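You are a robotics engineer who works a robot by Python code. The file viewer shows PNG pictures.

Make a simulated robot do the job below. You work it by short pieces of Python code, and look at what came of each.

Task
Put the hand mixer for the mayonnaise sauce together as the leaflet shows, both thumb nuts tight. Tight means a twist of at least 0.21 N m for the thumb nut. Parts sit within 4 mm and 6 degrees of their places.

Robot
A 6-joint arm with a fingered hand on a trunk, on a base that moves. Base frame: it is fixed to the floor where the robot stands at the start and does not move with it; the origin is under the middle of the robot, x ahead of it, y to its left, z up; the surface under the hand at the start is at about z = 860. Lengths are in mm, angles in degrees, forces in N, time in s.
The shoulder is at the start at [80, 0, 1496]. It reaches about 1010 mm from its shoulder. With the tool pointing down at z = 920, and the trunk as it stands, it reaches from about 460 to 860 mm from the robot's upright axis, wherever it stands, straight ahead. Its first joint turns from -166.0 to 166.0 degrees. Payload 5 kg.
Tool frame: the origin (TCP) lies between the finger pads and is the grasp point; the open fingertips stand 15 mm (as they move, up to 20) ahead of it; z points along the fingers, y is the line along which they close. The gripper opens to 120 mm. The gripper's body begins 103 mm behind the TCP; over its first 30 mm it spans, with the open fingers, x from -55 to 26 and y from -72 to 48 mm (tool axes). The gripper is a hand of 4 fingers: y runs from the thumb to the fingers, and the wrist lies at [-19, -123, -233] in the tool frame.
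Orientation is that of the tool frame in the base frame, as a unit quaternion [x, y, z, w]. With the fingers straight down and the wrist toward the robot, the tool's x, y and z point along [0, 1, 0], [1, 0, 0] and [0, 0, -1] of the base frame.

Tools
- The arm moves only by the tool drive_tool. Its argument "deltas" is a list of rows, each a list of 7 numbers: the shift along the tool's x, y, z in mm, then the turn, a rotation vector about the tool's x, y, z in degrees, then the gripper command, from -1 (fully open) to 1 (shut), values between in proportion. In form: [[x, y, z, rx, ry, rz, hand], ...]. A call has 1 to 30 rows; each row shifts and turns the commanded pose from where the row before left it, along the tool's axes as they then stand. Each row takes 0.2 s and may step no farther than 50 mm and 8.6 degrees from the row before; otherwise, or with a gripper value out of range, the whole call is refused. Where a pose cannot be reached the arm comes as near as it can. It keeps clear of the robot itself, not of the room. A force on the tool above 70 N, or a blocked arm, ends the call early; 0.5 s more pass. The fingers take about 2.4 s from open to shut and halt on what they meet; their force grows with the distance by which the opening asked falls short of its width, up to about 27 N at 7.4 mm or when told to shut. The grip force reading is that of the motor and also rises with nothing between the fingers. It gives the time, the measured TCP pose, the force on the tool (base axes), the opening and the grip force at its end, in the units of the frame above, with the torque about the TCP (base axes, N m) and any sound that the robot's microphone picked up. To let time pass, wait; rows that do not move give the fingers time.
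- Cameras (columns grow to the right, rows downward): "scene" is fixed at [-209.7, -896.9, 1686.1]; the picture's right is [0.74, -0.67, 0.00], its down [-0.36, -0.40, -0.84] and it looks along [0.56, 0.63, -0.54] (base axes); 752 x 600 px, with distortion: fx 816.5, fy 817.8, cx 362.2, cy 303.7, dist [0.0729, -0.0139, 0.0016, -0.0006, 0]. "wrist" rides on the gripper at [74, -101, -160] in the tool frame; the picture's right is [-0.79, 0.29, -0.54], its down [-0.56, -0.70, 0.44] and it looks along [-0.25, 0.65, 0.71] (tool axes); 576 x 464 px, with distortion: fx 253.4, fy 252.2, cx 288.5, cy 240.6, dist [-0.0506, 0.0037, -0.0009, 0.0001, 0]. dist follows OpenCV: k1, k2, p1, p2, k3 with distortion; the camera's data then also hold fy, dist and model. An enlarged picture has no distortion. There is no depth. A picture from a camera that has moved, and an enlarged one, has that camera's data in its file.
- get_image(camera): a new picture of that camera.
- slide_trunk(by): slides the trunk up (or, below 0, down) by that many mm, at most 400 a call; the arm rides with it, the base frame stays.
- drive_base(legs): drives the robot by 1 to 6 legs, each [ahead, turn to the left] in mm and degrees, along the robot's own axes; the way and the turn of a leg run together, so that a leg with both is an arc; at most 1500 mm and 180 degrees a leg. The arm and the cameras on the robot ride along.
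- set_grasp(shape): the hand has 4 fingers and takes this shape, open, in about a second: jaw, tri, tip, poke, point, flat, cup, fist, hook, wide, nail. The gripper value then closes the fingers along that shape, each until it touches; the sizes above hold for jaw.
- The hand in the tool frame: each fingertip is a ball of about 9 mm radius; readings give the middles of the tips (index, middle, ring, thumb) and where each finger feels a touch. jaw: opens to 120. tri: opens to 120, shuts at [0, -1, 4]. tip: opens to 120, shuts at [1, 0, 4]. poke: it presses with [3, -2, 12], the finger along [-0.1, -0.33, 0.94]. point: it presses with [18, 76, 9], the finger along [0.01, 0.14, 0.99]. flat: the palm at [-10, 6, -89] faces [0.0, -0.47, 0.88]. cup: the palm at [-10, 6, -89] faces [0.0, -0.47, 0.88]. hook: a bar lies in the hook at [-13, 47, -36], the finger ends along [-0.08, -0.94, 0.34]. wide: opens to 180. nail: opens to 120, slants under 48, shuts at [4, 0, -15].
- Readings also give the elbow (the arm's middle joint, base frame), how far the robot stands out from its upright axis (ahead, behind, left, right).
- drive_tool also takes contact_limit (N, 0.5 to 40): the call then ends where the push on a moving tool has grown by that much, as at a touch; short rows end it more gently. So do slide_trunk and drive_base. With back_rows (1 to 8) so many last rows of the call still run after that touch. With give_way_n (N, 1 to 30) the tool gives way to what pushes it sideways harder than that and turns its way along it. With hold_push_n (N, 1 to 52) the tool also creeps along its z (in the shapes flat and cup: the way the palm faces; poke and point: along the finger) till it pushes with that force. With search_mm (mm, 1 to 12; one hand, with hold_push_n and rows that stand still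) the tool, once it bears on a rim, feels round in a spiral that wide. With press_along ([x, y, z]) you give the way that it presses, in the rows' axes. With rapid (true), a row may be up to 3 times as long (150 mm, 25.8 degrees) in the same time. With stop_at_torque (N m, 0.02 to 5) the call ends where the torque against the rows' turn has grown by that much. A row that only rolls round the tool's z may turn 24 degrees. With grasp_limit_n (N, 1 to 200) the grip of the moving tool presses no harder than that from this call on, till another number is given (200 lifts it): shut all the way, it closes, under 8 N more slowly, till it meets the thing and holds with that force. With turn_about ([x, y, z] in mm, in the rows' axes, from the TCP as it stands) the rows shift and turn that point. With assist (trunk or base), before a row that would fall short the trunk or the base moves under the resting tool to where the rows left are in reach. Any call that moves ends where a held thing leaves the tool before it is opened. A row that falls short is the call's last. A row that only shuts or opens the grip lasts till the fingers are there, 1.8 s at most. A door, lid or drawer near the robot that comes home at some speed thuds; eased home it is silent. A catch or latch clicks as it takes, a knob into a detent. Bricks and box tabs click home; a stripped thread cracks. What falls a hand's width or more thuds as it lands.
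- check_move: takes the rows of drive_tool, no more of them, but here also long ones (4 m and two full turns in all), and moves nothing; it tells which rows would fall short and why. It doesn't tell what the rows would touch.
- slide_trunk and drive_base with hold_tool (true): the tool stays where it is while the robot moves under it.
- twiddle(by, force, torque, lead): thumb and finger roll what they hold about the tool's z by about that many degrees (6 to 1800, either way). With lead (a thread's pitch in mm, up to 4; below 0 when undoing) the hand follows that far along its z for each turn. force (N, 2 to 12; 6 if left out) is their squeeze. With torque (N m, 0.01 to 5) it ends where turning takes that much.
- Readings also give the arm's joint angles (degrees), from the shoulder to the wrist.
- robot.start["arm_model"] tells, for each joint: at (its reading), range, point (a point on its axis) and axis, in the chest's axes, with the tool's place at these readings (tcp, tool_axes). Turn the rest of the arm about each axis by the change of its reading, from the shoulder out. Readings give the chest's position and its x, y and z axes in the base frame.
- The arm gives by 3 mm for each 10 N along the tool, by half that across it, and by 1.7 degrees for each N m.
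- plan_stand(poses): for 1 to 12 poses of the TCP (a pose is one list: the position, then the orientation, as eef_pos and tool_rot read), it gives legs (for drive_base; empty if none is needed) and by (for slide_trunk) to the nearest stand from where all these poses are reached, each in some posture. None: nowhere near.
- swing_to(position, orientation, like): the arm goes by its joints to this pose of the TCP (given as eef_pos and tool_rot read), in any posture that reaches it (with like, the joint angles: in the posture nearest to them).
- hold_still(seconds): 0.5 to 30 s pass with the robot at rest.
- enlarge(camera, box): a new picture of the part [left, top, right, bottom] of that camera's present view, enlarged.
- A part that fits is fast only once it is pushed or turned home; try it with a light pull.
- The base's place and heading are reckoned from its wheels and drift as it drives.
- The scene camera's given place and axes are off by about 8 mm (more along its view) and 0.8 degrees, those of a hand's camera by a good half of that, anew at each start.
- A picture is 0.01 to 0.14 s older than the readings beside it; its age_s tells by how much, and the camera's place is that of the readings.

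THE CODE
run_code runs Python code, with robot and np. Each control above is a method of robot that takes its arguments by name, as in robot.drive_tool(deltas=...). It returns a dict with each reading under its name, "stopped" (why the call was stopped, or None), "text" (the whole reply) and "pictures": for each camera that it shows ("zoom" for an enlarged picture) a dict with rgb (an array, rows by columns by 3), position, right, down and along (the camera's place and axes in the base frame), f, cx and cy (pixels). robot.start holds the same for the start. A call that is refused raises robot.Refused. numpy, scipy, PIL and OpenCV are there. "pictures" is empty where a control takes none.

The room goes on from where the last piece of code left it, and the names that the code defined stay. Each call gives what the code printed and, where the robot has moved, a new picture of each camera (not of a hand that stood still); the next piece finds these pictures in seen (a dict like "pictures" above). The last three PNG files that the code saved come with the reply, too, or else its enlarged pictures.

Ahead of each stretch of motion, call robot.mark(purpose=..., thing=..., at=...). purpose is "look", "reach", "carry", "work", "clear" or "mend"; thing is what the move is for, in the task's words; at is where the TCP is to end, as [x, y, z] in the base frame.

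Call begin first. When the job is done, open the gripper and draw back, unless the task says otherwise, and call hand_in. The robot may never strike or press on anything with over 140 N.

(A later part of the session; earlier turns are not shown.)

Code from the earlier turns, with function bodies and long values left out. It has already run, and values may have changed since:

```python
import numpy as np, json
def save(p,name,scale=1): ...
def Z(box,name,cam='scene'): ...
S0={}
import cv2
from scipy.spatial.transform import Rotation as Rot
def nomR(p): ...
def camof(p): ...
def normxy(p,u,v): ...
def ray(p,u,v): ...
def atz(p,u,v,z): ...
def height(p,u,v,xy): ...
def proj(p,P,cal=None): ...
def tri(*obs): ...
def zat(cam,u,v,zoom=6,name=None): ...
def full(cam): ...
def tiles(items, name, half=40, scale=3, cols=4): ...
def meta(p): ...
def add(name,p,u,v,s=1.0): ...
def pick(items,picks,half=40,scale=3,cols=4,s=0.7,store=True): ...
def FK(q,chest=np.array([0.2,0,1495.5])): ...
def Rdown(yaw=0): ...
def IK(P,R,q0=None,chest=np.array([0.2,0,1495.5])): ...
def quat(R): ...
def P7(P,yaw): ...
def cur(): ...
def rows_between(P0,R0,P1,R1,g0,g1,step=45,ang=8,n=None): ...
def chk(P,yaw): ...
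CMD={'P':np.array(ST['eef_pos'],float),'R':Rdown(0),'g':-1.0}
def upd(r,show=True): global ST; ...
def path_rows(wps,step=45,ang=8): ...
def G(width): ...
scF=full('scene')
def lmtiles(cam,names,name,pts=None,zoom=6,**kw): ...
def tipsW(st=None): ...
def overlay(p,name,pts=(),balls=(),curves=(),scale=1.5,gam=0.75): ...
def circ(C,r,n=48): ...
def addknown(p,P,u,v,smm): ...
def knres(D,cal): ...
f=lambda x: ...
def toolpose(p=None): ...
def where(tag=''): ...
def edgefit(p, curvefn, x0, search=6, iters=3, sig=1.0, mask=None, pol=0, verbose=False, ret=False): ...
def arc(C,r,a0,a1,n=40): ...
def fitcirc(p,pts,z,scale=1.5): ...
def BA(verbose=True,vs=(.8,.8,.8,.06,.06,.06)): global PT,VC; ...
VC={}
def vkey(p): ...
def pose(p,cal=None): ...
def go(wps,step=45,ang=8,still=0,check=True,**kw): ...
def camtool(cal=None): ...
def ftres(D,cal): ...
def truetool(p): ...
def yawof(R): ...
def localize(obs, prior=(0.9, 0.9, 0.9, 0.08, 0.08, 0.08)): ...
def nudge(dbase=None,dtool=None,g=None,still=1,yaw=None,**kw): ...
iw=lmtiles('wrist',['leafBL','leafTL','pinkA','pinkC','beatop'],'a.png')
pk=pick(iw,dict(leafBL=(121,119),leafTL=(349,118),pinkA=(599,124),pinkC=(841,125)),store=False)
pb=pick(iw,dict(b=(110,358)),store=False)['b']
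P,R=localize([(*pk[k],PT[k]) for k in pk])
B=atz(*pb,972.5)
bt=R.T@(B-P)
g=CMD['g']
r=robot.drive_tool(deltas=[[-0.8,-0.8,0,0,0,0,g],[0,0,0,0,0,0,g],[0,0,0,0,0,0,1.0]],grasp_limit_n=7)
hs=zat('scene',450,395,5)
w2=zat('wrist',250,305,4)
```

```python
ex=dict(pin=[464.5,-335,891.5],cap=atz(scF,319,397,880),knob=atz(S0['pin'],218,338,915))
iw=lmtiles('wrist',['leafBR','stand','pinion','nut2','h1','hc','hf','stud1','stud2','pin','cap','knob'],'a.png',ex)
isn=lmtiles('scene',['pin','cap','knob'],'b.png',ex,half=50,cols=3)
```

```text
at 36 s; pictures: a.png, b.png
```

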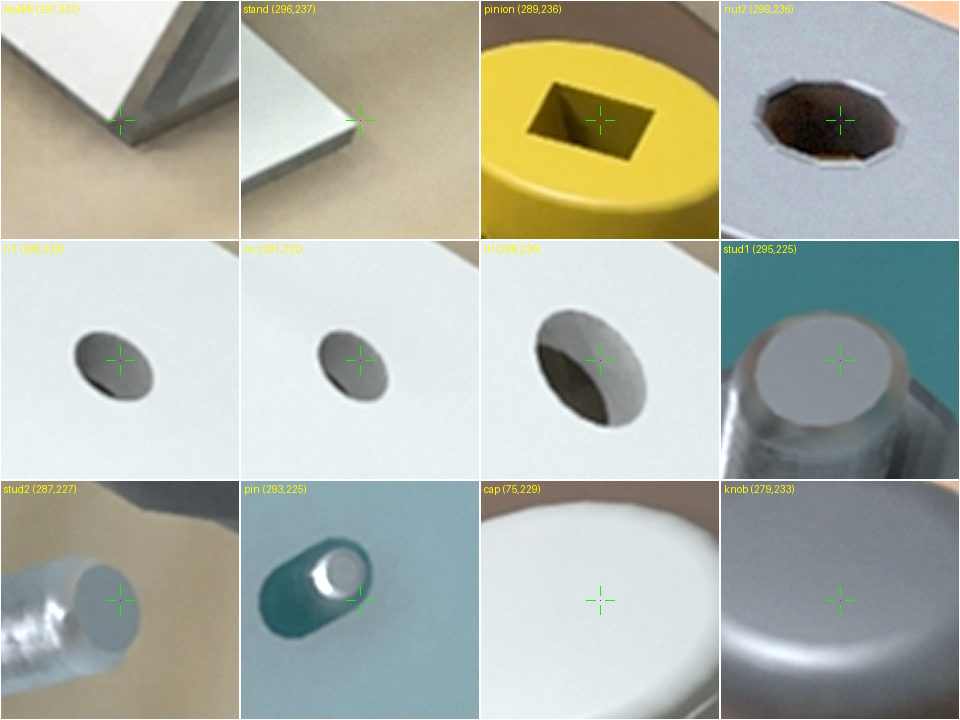

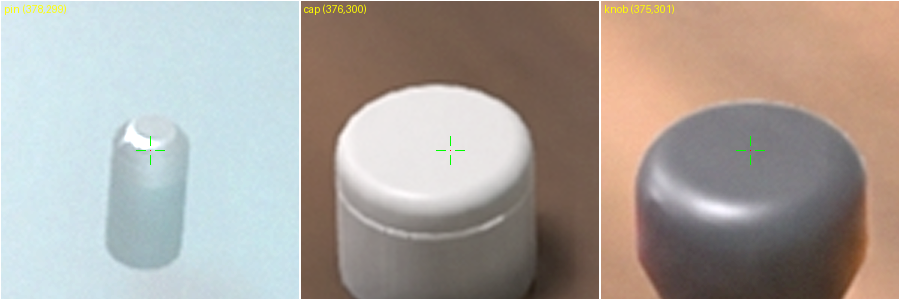

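```python
pick(iw,dict(leafBR=(111,121),stand=(358,125),pinion=(591,121),nut2=(831,122),h1=(114,367),hc=(353,367),hf=(591,368),stud1=(824,372),stud2=(106,608),pin=(343,572)))
pick(isn,dict(pin=(155,129)),half=50,cols=3)
BA(False);print(PT['pin'],PT['stud1'],PT['stud2'],(PT['stud1']+PT['stud2'])/2)
def lint(*lines):
    A=[];b=[]
    for L in lines:
        L=np.array(L,float);c=L.mean(0);d=np.linalg.svd(L-c)[2][0];n=np.array([-d[1],d[0]]);A.append(n);b.append(n@c)
    return np.linalg.lstsq(np.array(A),np.array(b),rcond=None)[0]
a=lint([(430,408),(528,463),(598,499),(705,558)],[(465,553),(548,497),(612,453),(672,409)]);b=lint([(215,381),(335,435),(410,468),(525,514)],[(318,625),(353,487),(388,390),(408,320)])
Lo,e=tri((hs,*f(a)),(w2,*f(b)));print(a,b,Lo,e)
a=lint([(497,182),(582,203)],[(705,284),(622,221)],[(524,278),(592,219)],[(678,184),(630,198)]);b=lint([(388,298),(505,337)],[(478,495),(522,372)])
Up,e=tri((hs,*f(a)),(w2,*f(b)));print(a,b,Up,e)
P,R=truetool(w2);print('tool',P,yawof(R),'pinch',P+R@[1.2,.8,4.4])
d=(Up-Lo)/np.linalg.norm(Up-Lo);print(np.degrees(d[:2]))
overlay(hs,'c.png',curves=[circ(Lo+d*h,7) for h in(-1.5,12)]+[circ(Lo+d*89,4)],pts=[Lo,Up])
overlay(w2,'b.png',curves=[circ(Lo+d*h,7) for h in(-1.5,12)]+[circ(Lo+d*89,4)],pts=[Lo,Up])
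```

```text
scene [ 5.16  0.64 14.56 -0.2   0.1  -0.22] [1.58 1.45 1.65 0.06 0.06 0.06]
wrist [-3.24  3.47  3.32 -0.08 -0.27  0.08] [0.41 0.42 0.67 0.07 0.07 0.05]
(366.2, -263.4, 1245.9) [ 0.36 -0.4  -0.09  0.03  0.03 -0.07]
(371.6, -261.5, 1102.0) [ 0.38  0.39 -0.25 -0.04 -0.    0.06]
(371.9, -266.4, 1144.4) [-0.02 -0.1  -0.39  0.01 -0.04  0.02]
(408.5, 238.9, 1172.1) [-0.51 -0.73  0.6   0.02  0.   -0.06]
(412.6, 238.7, 1127.6) [-0.18  0.38 -0.48 -0.02 -0.    0.04]
(446.4, 457.3, 1179.1) [ 0.24 -0.01  0.02  0.01  0.01 -0.03]
(576.0, 304.4, 1317.3) [-0.53  0.16  0.48  0.01 -0.    0.03]
[ 466.55 -333.18  891.3 ] [ 439.11 -226.8   987.25] [ 493.75 -439.8   987.21] [ 466.43 -333.3   987.23]
[567.07 482.99] [368.86 448.47] [ 461.33 -336.73  982.56] [0.04, 0.04]
[603.88 207.38] [531.38 345.79] [ 465.28 -336.8  1041.7 ] [0.0, 0.0]
tool [ 467.02 -336.51 1085.9 ] [ 0.11 -0.11 -0.1 ] pinch [ 467.83 -335.3  1081.5 ]
[ 3.81 -0.06]
at 36 s; pictures: c.png, b.png
```

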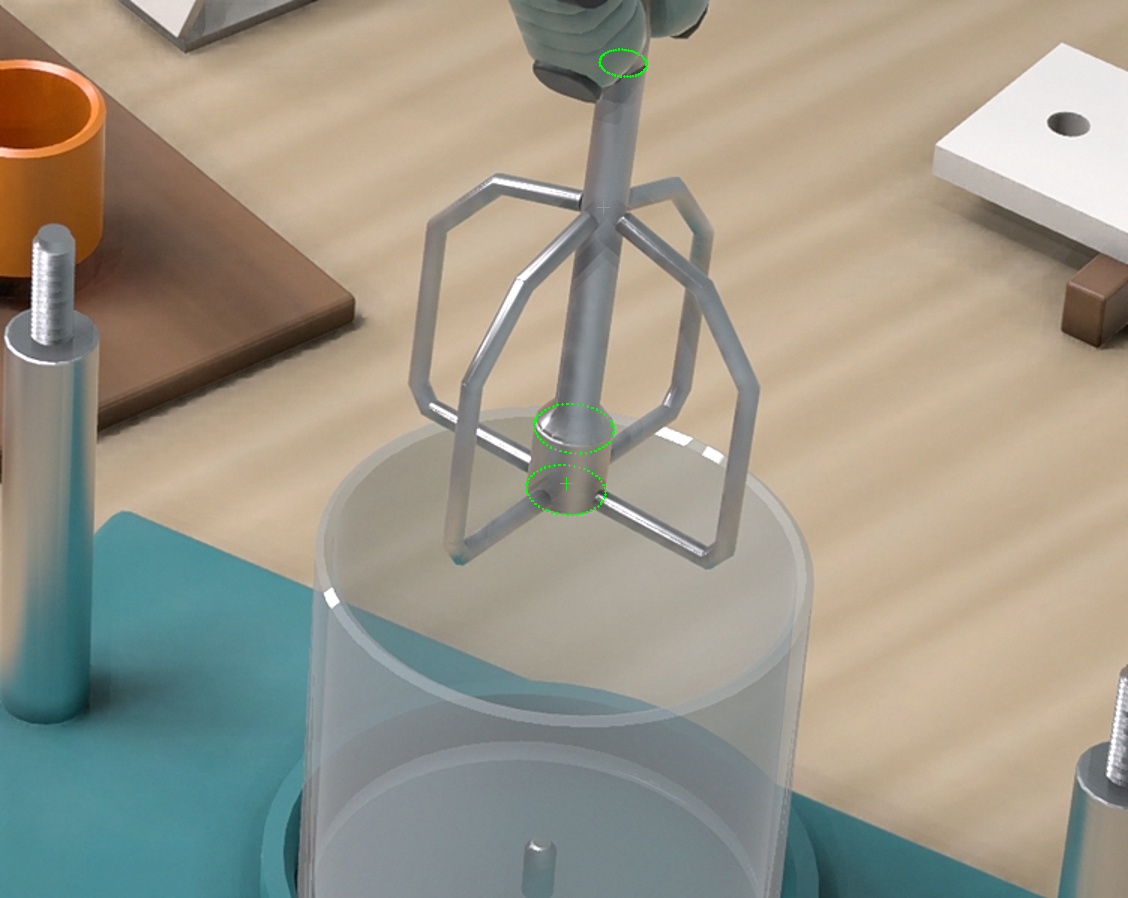

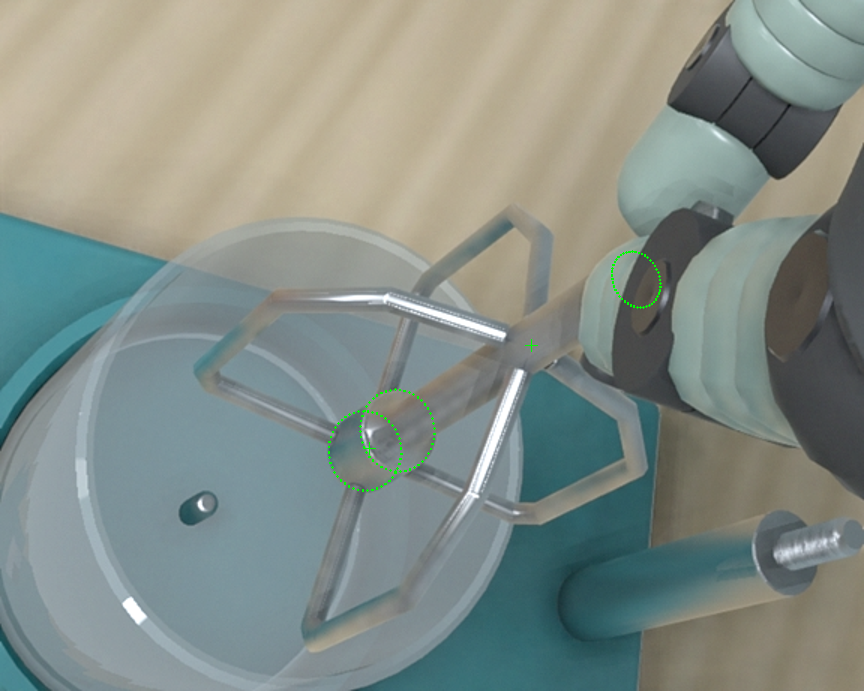

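```python
Bt=R.T@(Lo-1.5*d-P); dt=R.T@d
def Rtilt(yaw,rx=0,ry=0): return Rot.from_rotvec(np.radians([rx,ry,0])).as_matrix()@Rdown(yaw)
Rb=Rtilt(0,0,-3.7)
off=P-CMD['P']
tgt=np.array([466.5,-333.2,897])-Rb@Bt-off;print(tgt)
go([((tgt[0],tgt[1],1062),Rb),(tgt,Rb)],step=21,still=1)
where('above pin')
hs=zat('scene',448,432,6)
w2=zat('wrist',245,315,5)
iw=lmtiles('wrist',['leafBR','pinion','h1','hc','stud1','stud2','pin','stand'],'a.png')
P,R=truetool(w2);Bp=P+R@Bt;dd=R@dt;print(Bp,np.degrees(dd[:2]))
cur_=[circ(Bp+dd*h,7) for h in(0,13.5)]
overlay(hs,'c.png',curves=cur_,pts=[PT['pin']]);overlay(w2,'b.png',curves=cur_,pts=[PT['pin']])
```

```text
[ 463.69 -330.27 1001.09]
clock: 37.8 | eef_pos: [465.8, -331.7, 1002.8] | contact_force: [0.3, 0.3, -1.1] | ft_torque: [0.0, 0.01, 0.0] | gripper_width: 1.1 | grip_force: 7.0 | shape: tip | fingertips: [[1.4, 10.2, 5.3], [-11.4, -3.4, -69.1], [-33.0, -5.6, -78.4], [1.2, -9.5, 3.8]] | touch: [[2.4, 4.2, 5.0], -, -, [1.6, -1.7, 3.2]] | joint angles: [54.8, 10.2, 0.0, 107.6, 32.2, -91.1, -46.2] | joints allow a turn about the tool's z of: [120.0, -50.0] | chest position: [0.3, 0.2, 1495.3]
  yaw/tilt [ 0.08 -3.81  0.08]
above pin cmd [ 463.69 -330.27 1001.09] eef [465.8, -331.7, 1002.8] cam [ 465.93 -330.76 1001.92] fk [ 465.44 -331.21 1001.57] rot [ 0.11 -0.13 -0.13]
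[ 466.97 -330.98  896.93] [ 0.09 -0.06]
at 38 s; pictures: scene, wrist, a.png, c.png, b.png
```

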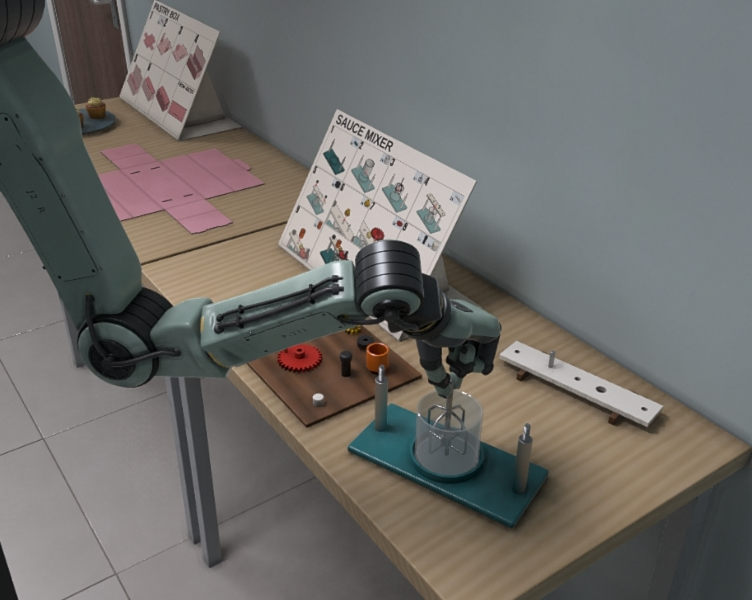

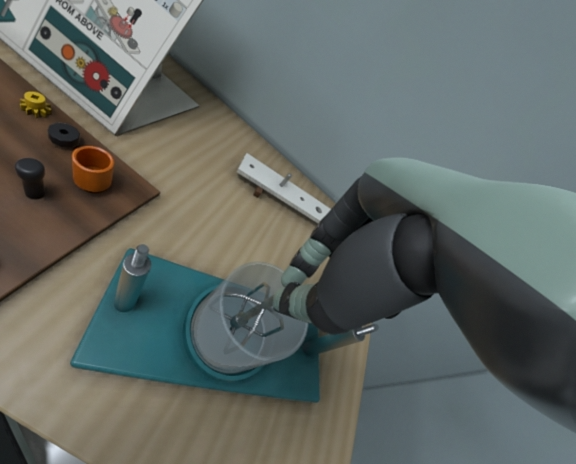

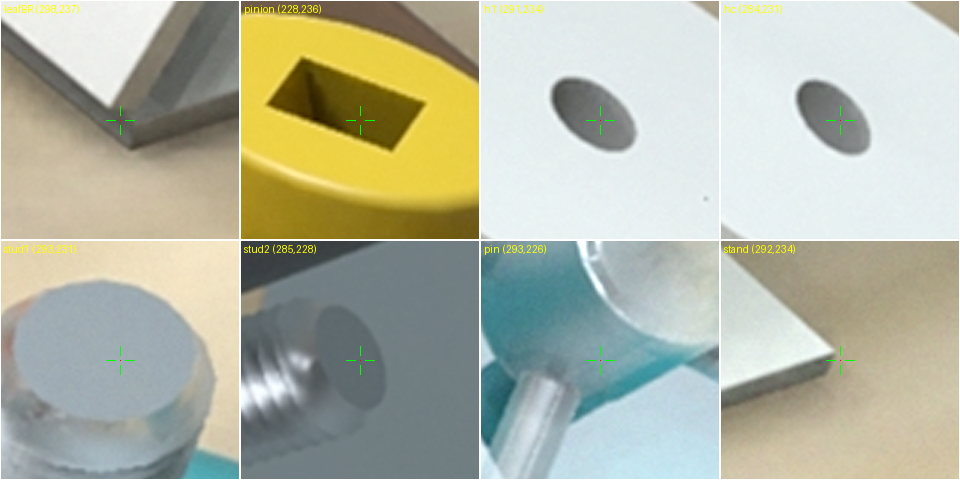

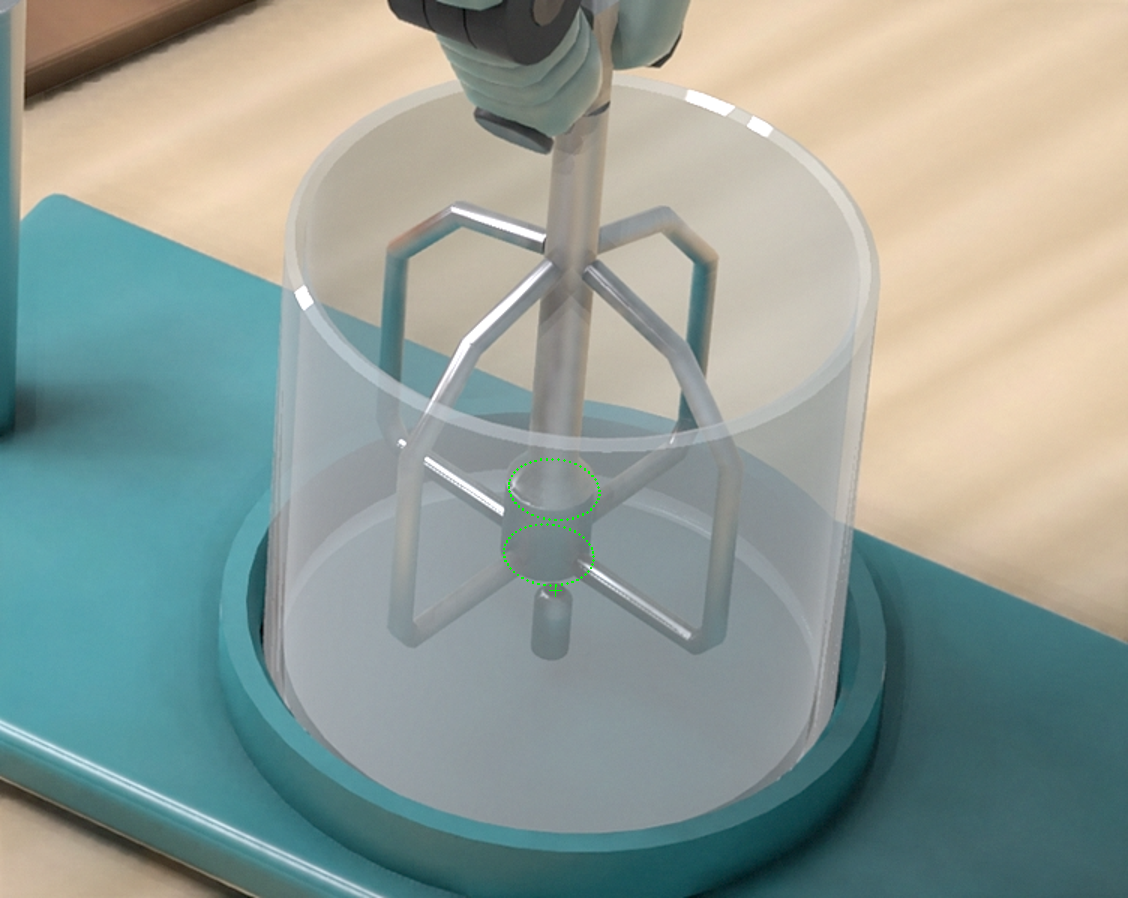

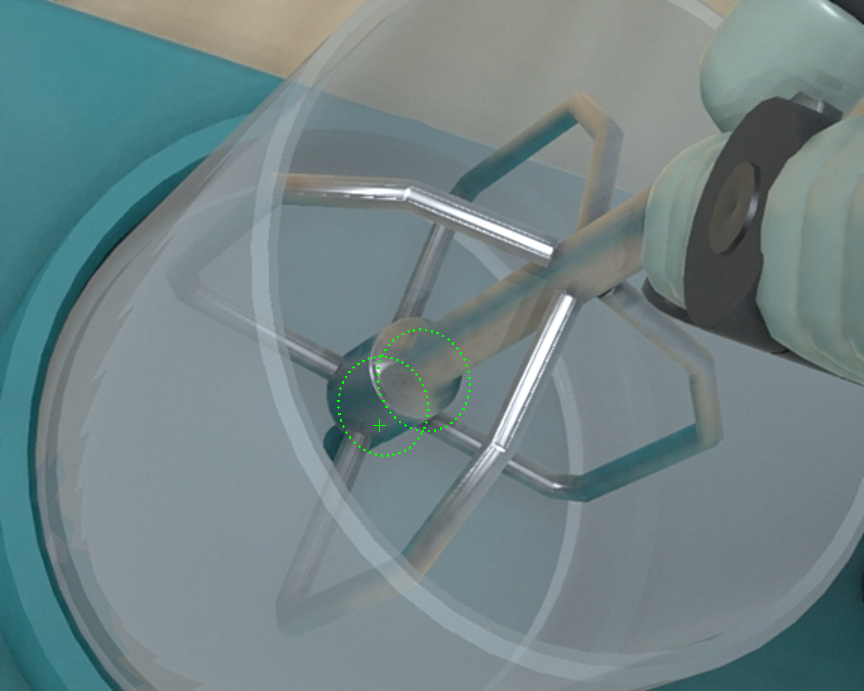

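```python
pk=pick(iw,dict(leafBR=(111,111),pinion=(346,105),h1=(593,114),hc=(833,117),stud1=(104,351),stud2=(351,357),stand=(835,354)),store=False)
P,R=localize([(*pk[k],PT[k]) for k in pk]);print(P,yawof(R))
a=lint([(402,444),(503,513),(582,565),(692,637)],[(418,637),(508,575),(594,508),(680,445)]);b=lint([(205,300),(340,367),(432,424),(555,485)],[(298,600),(355,440),(408,318),(440,228)])
Lo,e=tri((hs,*f(a)),(w2,*f(b)));print(a,b,Lo,e)
a=lint([(455,212),(545,243)],[(678,350),(590,267)],[(470,345),(556,264)],[(663,216),(598,244)]);b=lint([(408,194),(552,253)],[(498,447),(568,295)])
Up,e=tri((hs,*f(a)),(w2,*f(b)));print(a,b,Up,e)
d=(Up-Lo)/np.linalg.norm(Up-Lo);print(np.degrees(d[:2]),PT['pin'])
cur_=[circ(Lo+d*h,7) for h in(-1.5,12)]
overlay(hs,'c.png',curves=cur_,pts=[PT['pin']]);overlay(w2,'b.png',curves=cur_+[circ(PT['pin']-[0,0,13.5],3)],pts=[PT['pin']])
```

```text
loc [ 0.2   0.24  0.25 -0.01  0.06 -0.06] res [-0.4 -0.3  0.1  0.7  0.3  0.4  0.4 -0.1  0.  -0.2 -0.   0.1 -0.3 -0.4]
[ 466.03 -331.33 1001.88] [ 0.02 -3.84 -0.13]
[548.58 542.3 ] [377.38 390.99] [ 468.1  -329.69  897.9 ] [0.08, 0.08]
[572.43 252.1 ] [581.73 265.18] [ 467.78 -330.21  957.13] [0.03, 0.03]
[-0.31 -0.5 ] [ 466.55 -333.18  891.3 ]
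at 38 s; pictures: c.png, b.png
```

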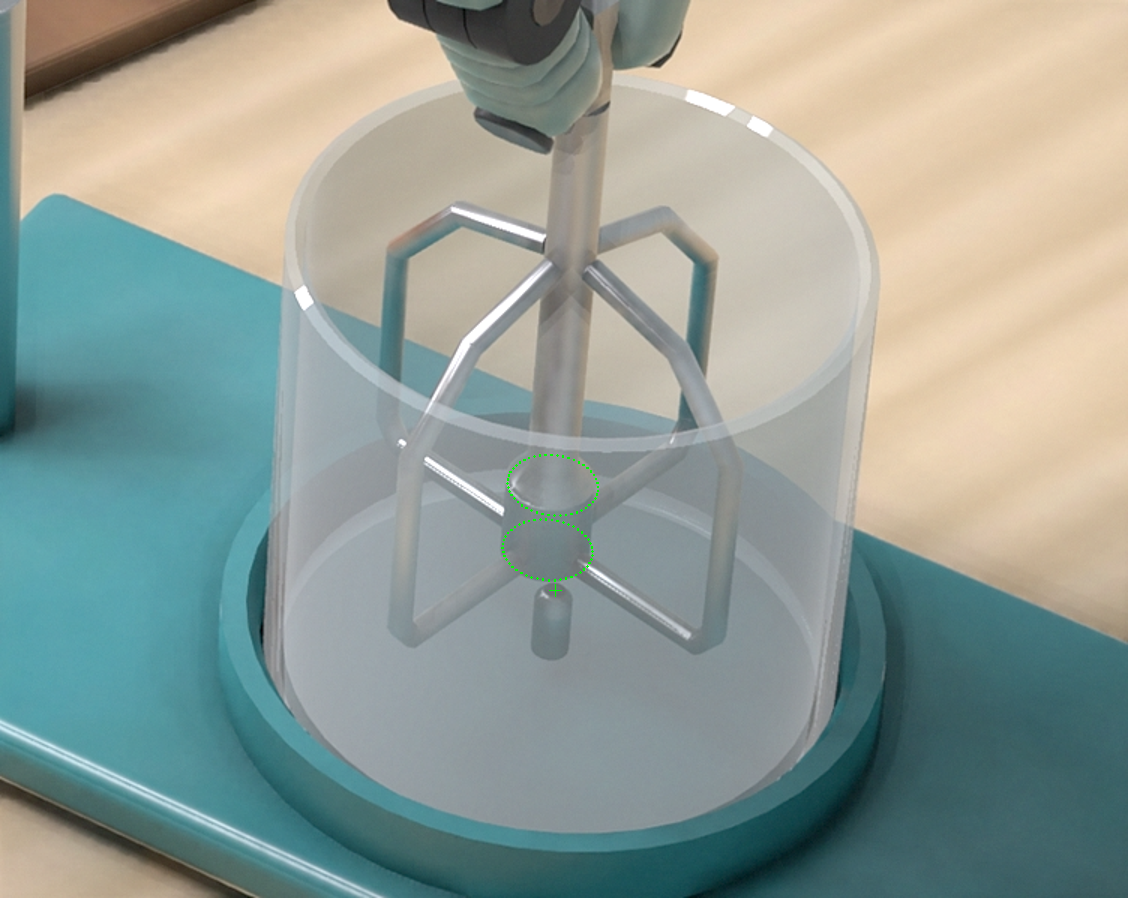

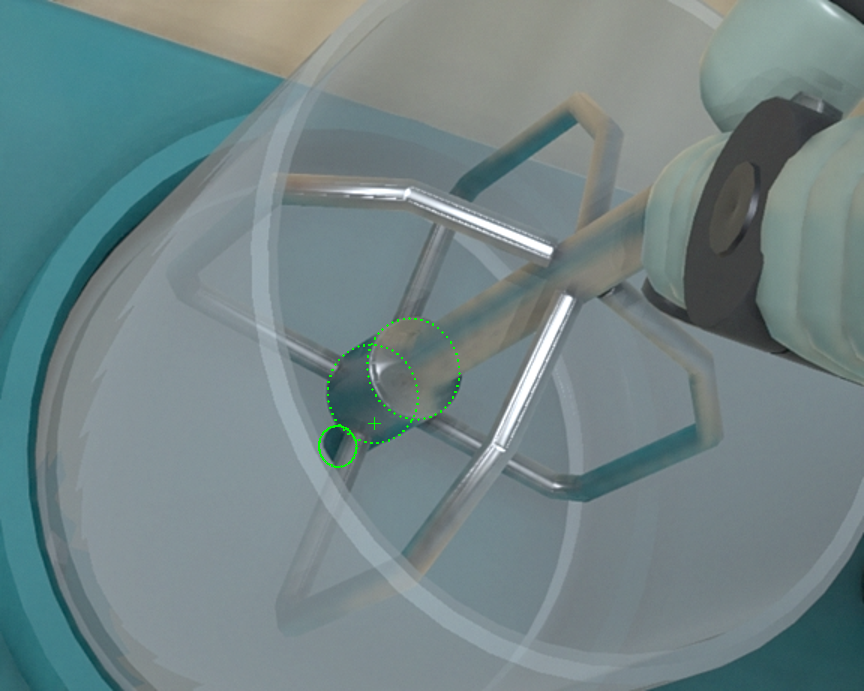

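```python
REF={}
def addref(pk):
    for k,v in pk.items(): REF.setdefault(k,[]).append(v)
addref(pk)
def backplane(p,uv,z):
    o,R=pose(p);d=np.c_[(uv[:,0]-p['cx'])/p['f'],(uv[:,1]-p['cy'])/p['f'],np.ones(len(uv))]@R.T
    return o+d*((z-o[2])/d[:,2:3])
def track(name,p,P,half=34,srch=24,ref=None):
    o,_=pose(p);a=(P-o)/np.linalg.norm(P-o)
    def sc(r): oo=pose(r[0])[0];return -np.dot(a,(P-oo)/np.linalg.norm(P-oo))
    pr,ur,vr=ref or min(REF[name],key=sc)
    Pr=atz(pr,ur,vr,P[2]);u,v=proj(p,P);u0,v0=int(round(u)),int(round(v))
    gx,gy=np.meshgrid(np.arange(-half,half+1),np.arange(-half,half+1));uv=np.c_[gx.ravel()+u,gy.ravel()+v]
    q=proj(pr,backplane(p,uv,P[2])-P+Pr).astype(np.float32).reshape(2*half+1,2*half+1,2)
    prep=lambda im:cv2.GaussianBlur(im.astype(np.float32),(0,0),1.2)
    T=cv2.remap(prep(pr['rgb']),q[...,0],q[...,1],cv2.INTER_LINEAR,borderMode=cv2.BORDER_REPLICATE)
    I=cv2.copyMakeBorder(prep(p['rgb']),100,100,100,100,cv2.BORDER_REPLICATE);h=half+srch
    I=I[v0+100-h:v0+101+h,u0+100-h:u0+101+h]
    M=cv2.matchTemplate(I,T,cv2.TM_CCOEFF_NORMED);_,mx,_,(x,y)=cv2.minMaxLoc(M)
    if not(0<x<2*srch and 0<y<2*srch): return None
    dx=.5*(M[y,x-1]-M[y,x+1])/(M[y,x-1]-2*mx+M[y,x+1]);dy=.5*(M[y-1,x]-M[y+1,x])/(M[y-1,x]-2*mx+M[y+1,x])
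    return u0+x-srch+dx,v0+y-srch+dy,mx
def autoloc(names=None,thr=.88,keep=False):
    F=full('wrist');obs=[];used=[];VC.pop(vkey(F),None)
    for k in (names or list(REF)):
        if k not in PT: continue
        u,v=proj(F,PT[k]);o,Rc=pose(F)
        if not(8<u<568 and 8<v<456) or ((PT[k]-o)@Rc)[2]<30: continue
        p=zat('wrist',u,v)
        try: t=track(k,p,PT[k])
        except Exception as e: t=None
        if t and t[2]>thr: obs.append((p,t[0],t[1],PT[k]));used.append((k,round(t[2],2)))
    print(used)
    if len(obs)<2: return truetool(F)
    P,R=localize(obs);print('TRUE',P,yawof(R),'minus cmd',P-CMD['P']);return P,R
Lo_t=R.T@(Lo-P);Up_t=R.T@(Up-P);refLo=(w2,*f(b))
nudge(dbase=[-1.55,-3.5,-2.5])
P,R=autoloc();L=P+R@Lo_t;print('hub',L,PT['pin'])
hs=zat('scene',448,432,6);w2=zat('wrist',245,315,5)
cur_=[circ(L+[0,0,h],7) for h in(-1.5,12)]
overlay(hs,'c.png',curves=cur_,pts=[PT['pin']]);overlay(w2,'b.png',curves=cur_,pts=[PT['pin']])
```

```text
clock: 38.3 | eef_pos: [462.4, -334.8, 998.7] | contact_force: [-0.5, 0.4, 0.1] | ft_torque: [-0.01, 0.01, 0.01] | gripper_width: 1.1 | grip_force: 6.4 | shape: tip | fingertips: [[1.4, 10.2, 5.3], [-11.4, -3.4, -69.1], [-33.0, -5.6, -78.4], [1.2, -9.5, 3.8]] | touch: [[2.6, 4.2, 4.2], -, -, [1.7, -2.0, 3.2]] | joint angles: [55.3, 10.2, 0.0, 107.1, 32.4, -90.9, -47.0] | joints allow a turn about the tool's z of: [130.0, -50.0] | chest position: [0.1, 0.1, 1495.3]
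  yaw/tilt [ 0.08 -3.81  0.16]
[('leafBR', 1.0), ('pinion', 1.0), ('h1', 1.0), ('hc', 1.0), ('stud1', 0.99), ('stand', 0.99)]
loc [ 0.44 -1.31  0.39  0.13 -0.01 -0.03] res [-0.3 -0.8  0.2  0.6  0.5  0.1 -0.1 -0.   0.1 -0.  -0.7 -0.3]
TRUE [ 463.07 -334.62  998.56] [-0.04 -3.85 -0.11] minus cmd [ 0.92 -0.85 -0.03]
hub [ 465.15 -333.08  894.58] [ 466.55 -333.18  891.3 ]
at 38 s; pictures: scene, wrist, c.png, b.png
```

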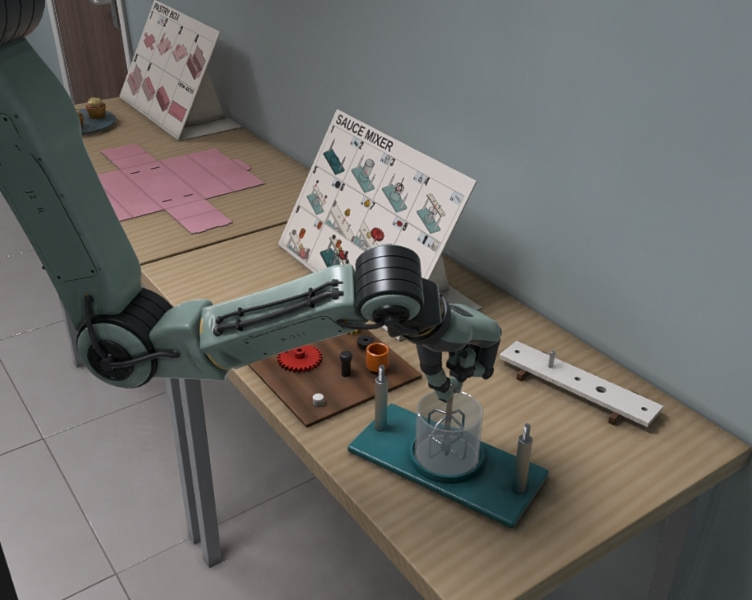

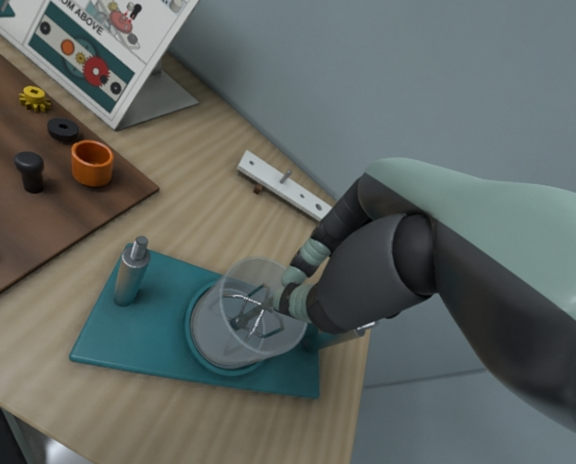

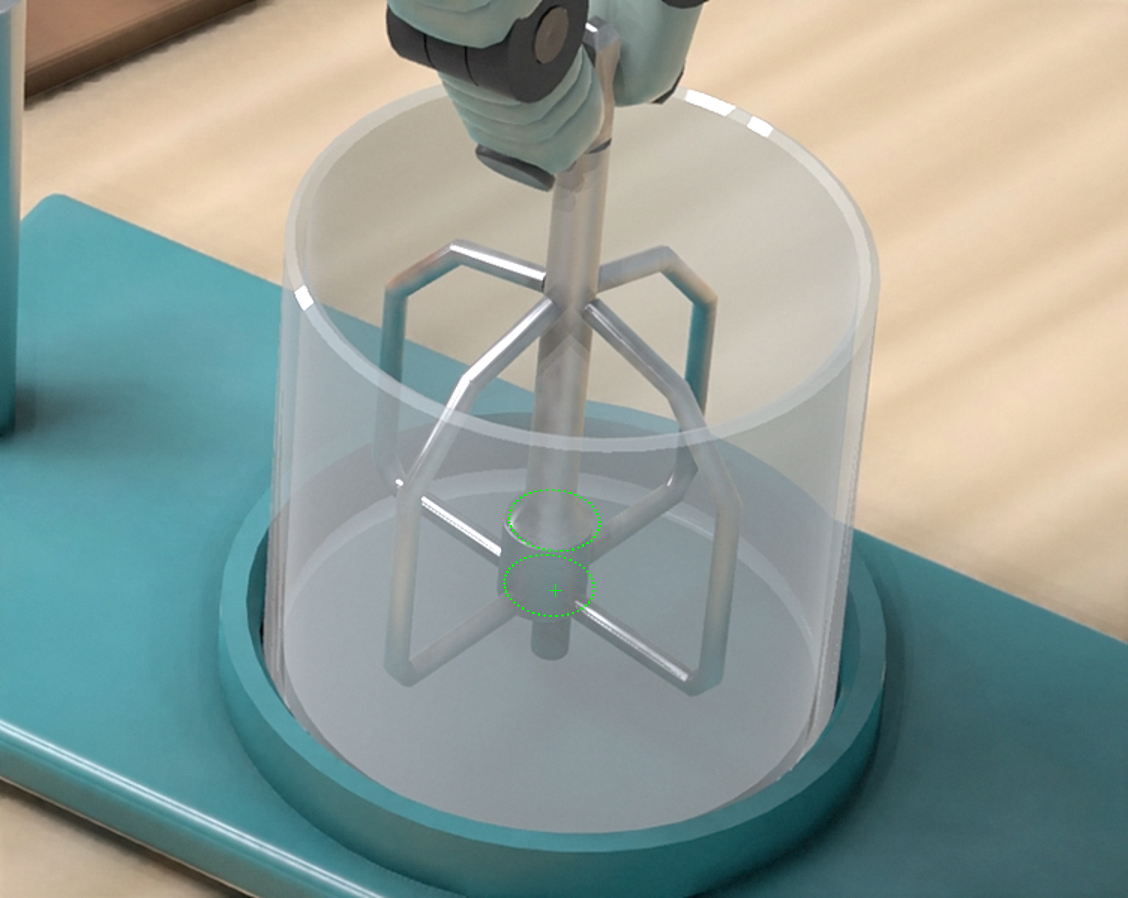

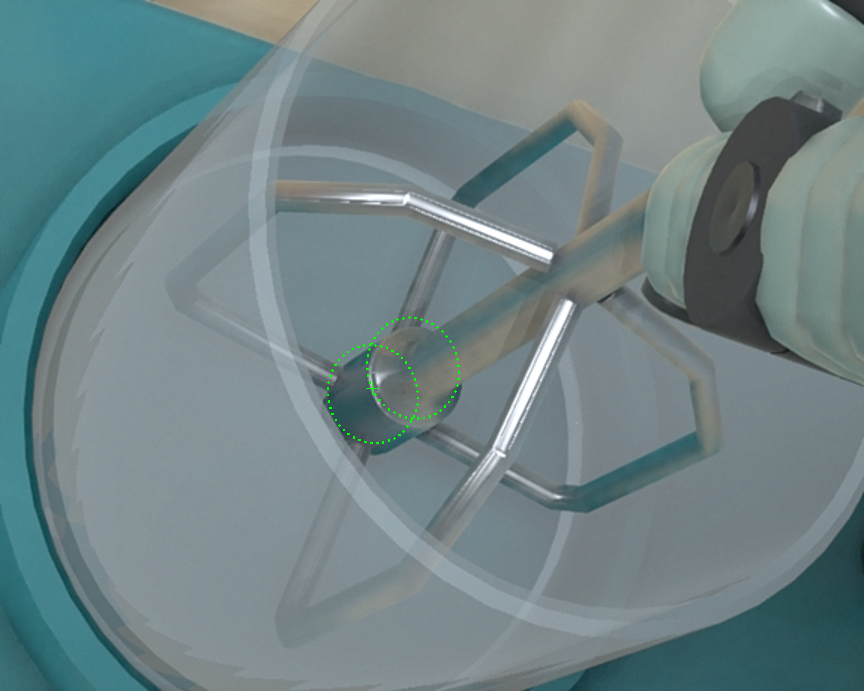

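```python
a=lint([(399,483),(499,552),(578,603),(688,677)],[(414,676),(504,614),(590,547),(676,484)]);b=lint([(200,307),(338,378),(430,433),(553,495)],[(296,610),(353,450),(406,328),(439,238)])
Lo,e=tri((hs,*f(a)),(w2,*f(b)));print(a,b,Lo,e)
hs2=zat('scene',448,432,6);w3=zat('wrist',245,315,5);print(w3['position'],w2['position'])
cur_=[circ(Lo+[0,0,h],7) for h in(-1.5,12)]
overlay(hs2,'c.png',curves=cur_,pts=[PT['pin']]);overlay(w3,'b.png',curves=cur_,pts=[PT['pin']])
```

```text
[544.69 581.22] [375.71 400.81] [ 463.59 -333.32  894.99] [0.09, 0.09]
[ 351.1 -261.4 1151.3] [ 351.1 -261.4 1151.3]
at 38 s; pictures: c.png, b.png
```

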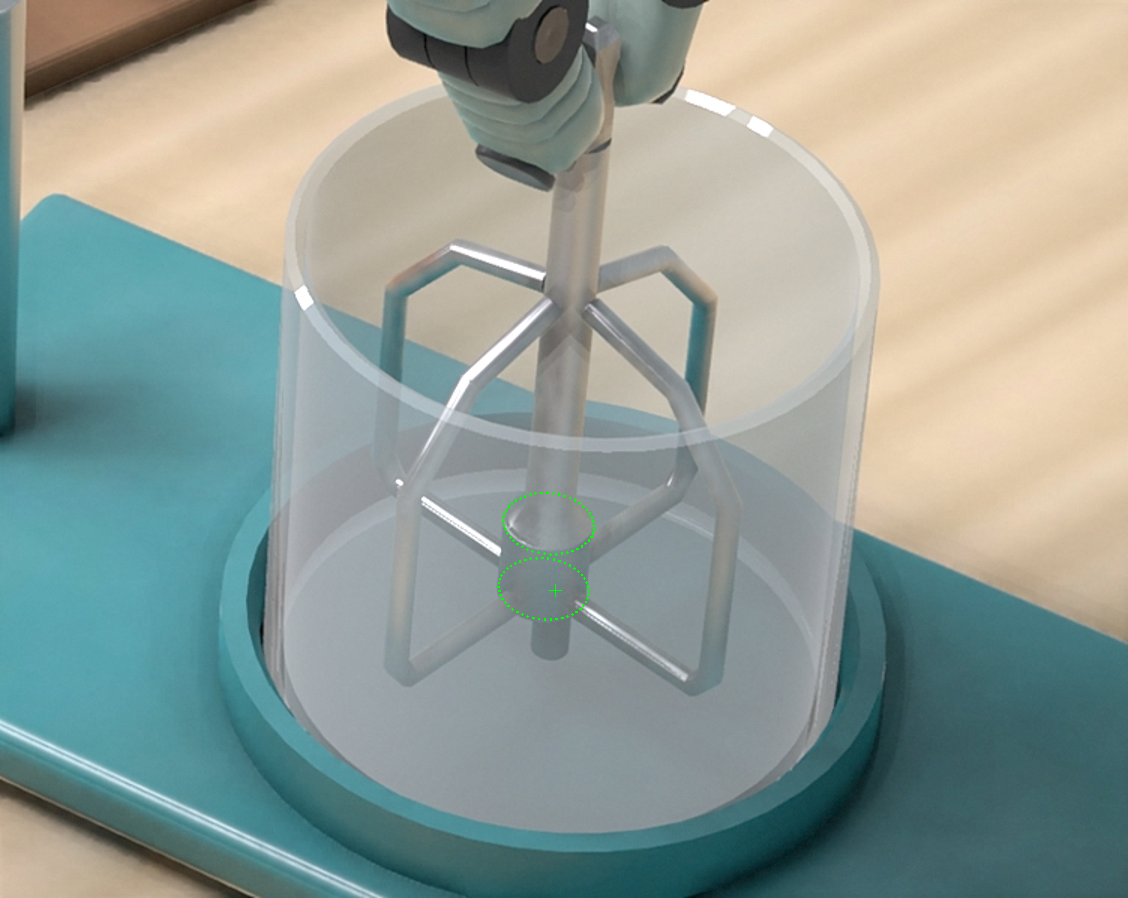

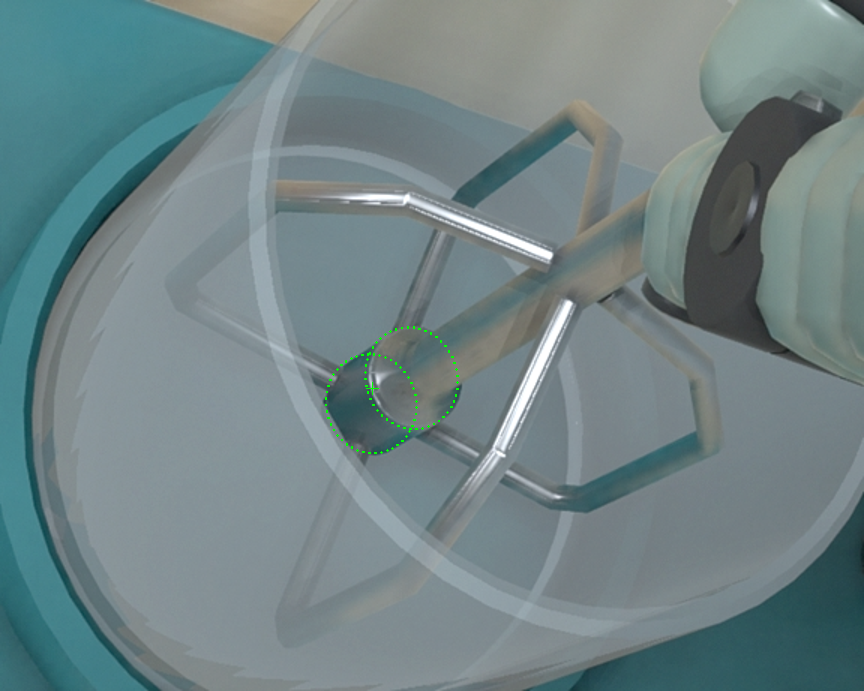

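```python
refS=(hs2,*proj(hs2,Lo));refW=(w3,*proj(w3,Lo));Lo0=Lo.copy()
def trackhub(guess):
    s_=zat('scene',448,432,6);w_=zat('wrist',245,315,5)
    ts=track('x',s_,guess,half=36,srch=22,ref=refS);tw=track('x',w_,guess,half=36,srch=22,ref=refW)
    L,e=tri((s_,*ts[:2]),(w_,*tw[:2]));print('hub',L,e,ts[2],tw[2],'to pin',PT['pin']-L)
    c=[circ(L+[0,0,h],7) for h in(-1.5,12)];overlay(s_,'c.png',curves=c,pts=[PT['pin']]);overlay(w_,'b.png',curves=c,pts=[PT['pin']]);return L
nudge(dbase=[2.3,0,0],still=3)
P,R=autoloc();L=trackhub(Lo+[2.3,0,0])
```

```text
clock: 39.2 | eef_pos: [467.5, -334.8, 999.6] | contact_force: [0.2, 1.0, 0.2] | mean force: [0.17, -0.09, -0.78] | ft_torque: [0.01, 0.0, -0.04] | gripper_width: 1.9 | grip_force: 6.4 | shape: tip | fingertips: [[1.4, 10.2, 5.3], [-11.4, -3.4, -69.1], [-33.0, -5.6, -78.4], [0.3, -10.1, 4.5]] | touch: [[2.8, 2.6, 3.5], -, -, [0.6, -1.8, 4.0]] | joint angles: [54.9, 10.5, 0.0, 106.7, 32.2, -90.7, -46.7] | joints allow a turn about the tool's z of: [130.0, -50.0] | chest position: [-0.1, 0.5, 1495.3]
  yaw/tilt [-0.08 -3.81  0.08]
[('leafBR', 1.0), ('pinion', 0.99), ('h1', 1.0), ('hc', 1.0), ('stud1', 0.99), ('stand', 0.99)]
loc [-0.34 -0.1  -0.25  0.09 -0.03  0.02] res [-0.1 -0.4  0.3  0.1  0.3  0.1 -0.2  0.1 -0.   0.2 -0.5 -0.5]
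TRUE [ 466.69 -334.96  999.41] [-0.08 -3.85 -0.12] minus cmd [ 2.24 -1.19  0.82]
hub [ 469.16 -333.55  896.21] [0.06, 0.06] 0.8066900372505188 0.5217887759208679 to pin [-2.61  0.37 -4.91]
at 39 s; pictures: scene, wrist, c.png, b.png
```

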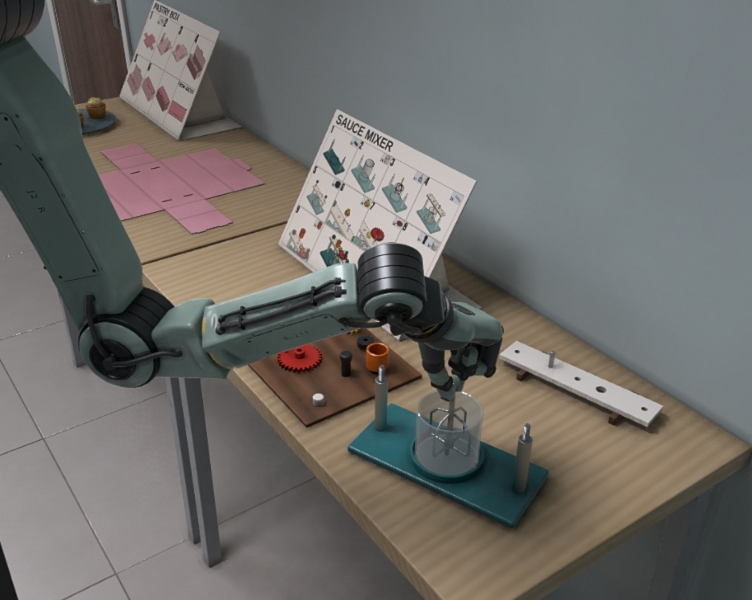

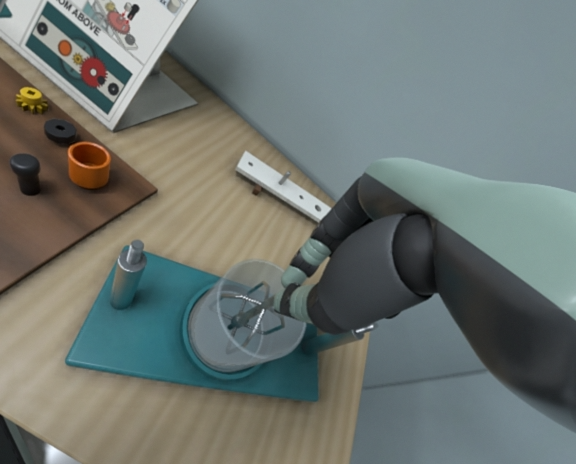

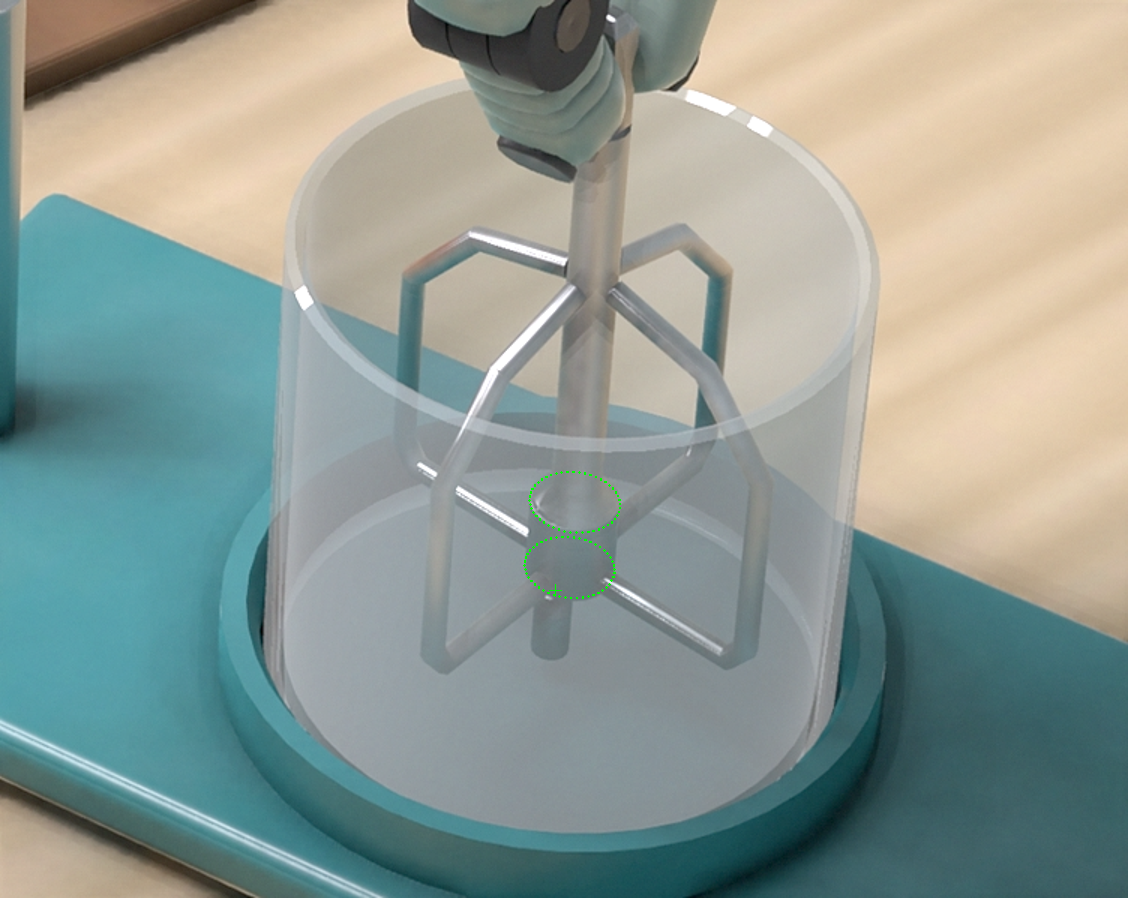

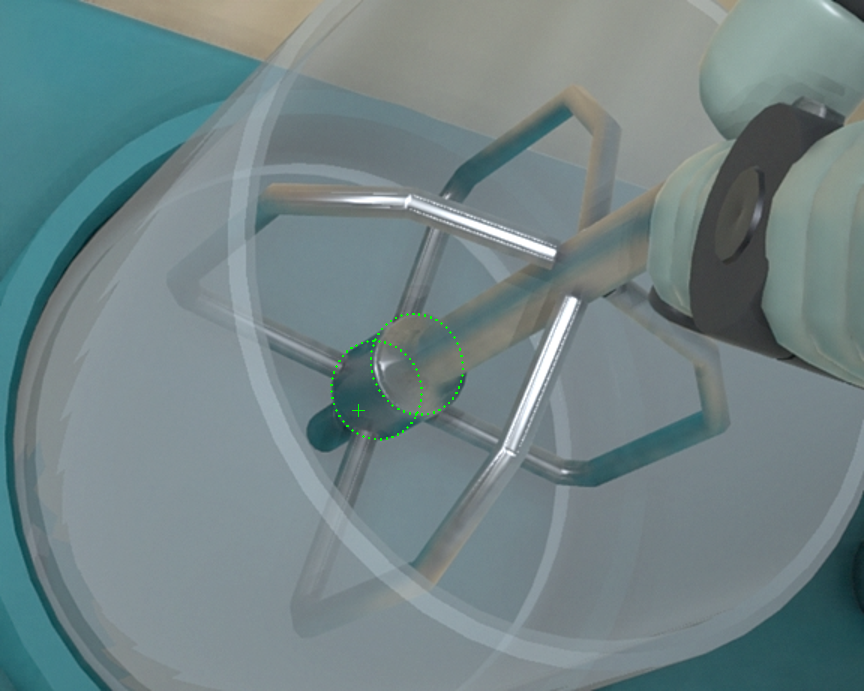

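```python
nudge(dbase=[-1.2,0.2,-2.0],still=3)
P,R=autoloc();L=trackhub(L+[-2,0,-2.5])
```

```text
clock: 40.1 | eef_pos: [466.3, -334.5, 997.2] | contact_force: [-0.5, 0.4, -0.8] | mean force: [0.04, -0.4, -0.91] | ft_torque: [0.0, 0.01, 0.02] | gripper_width: 1.9 | grip_force: 6.9 | shape: tip | fingertips: [[1.4, 10.2, 5.3], [-11.4, -3.4, -69.1], [-33.0, -5.6, -78.4], [0.3, -10.1, 4.5]] | touch: [[2.7, 3.4, 4.0], -, -, [1.1, -2.5, 3.7]] | joint angles: [55.1, 10.3, 0.0, 106.5, 32.3, -90.5, -47.0] | joints allow a turn about the tool's z of: [130.0, -50.0] | chest position: [0.2, 0.4, 1495.3]
  yaw/tilt [-0.08 -3.81  0.08]
[('leafBR', 1.0), ('pinion', 1.0), ('h1', 1.0), ('hc', 1.0), ('stud1', 0.99), ('stand', 1.0)]
loc [ 0.03  0.75  0.51  0.01  0.07 -0.02] res [ 0.3 -0.4  0.   0.5  0.1 -0.1 -0.  -0.1 -0.1  0.1 -0.1 -0.2]
TRUE [ 465.41 -335.35  996.85] [-0.06 -3.83 -0.12] minus cmd [ 2.17 -1.78  0.26]
hub [ 467.88 -333.79  893.43] [0.17, 0.17] 0.8220100402832031 0.5822401642799377 to pin [-1.33  0.61 -2.13]
at 40 s; pictures: scene, wrist, c.png, b.png
```

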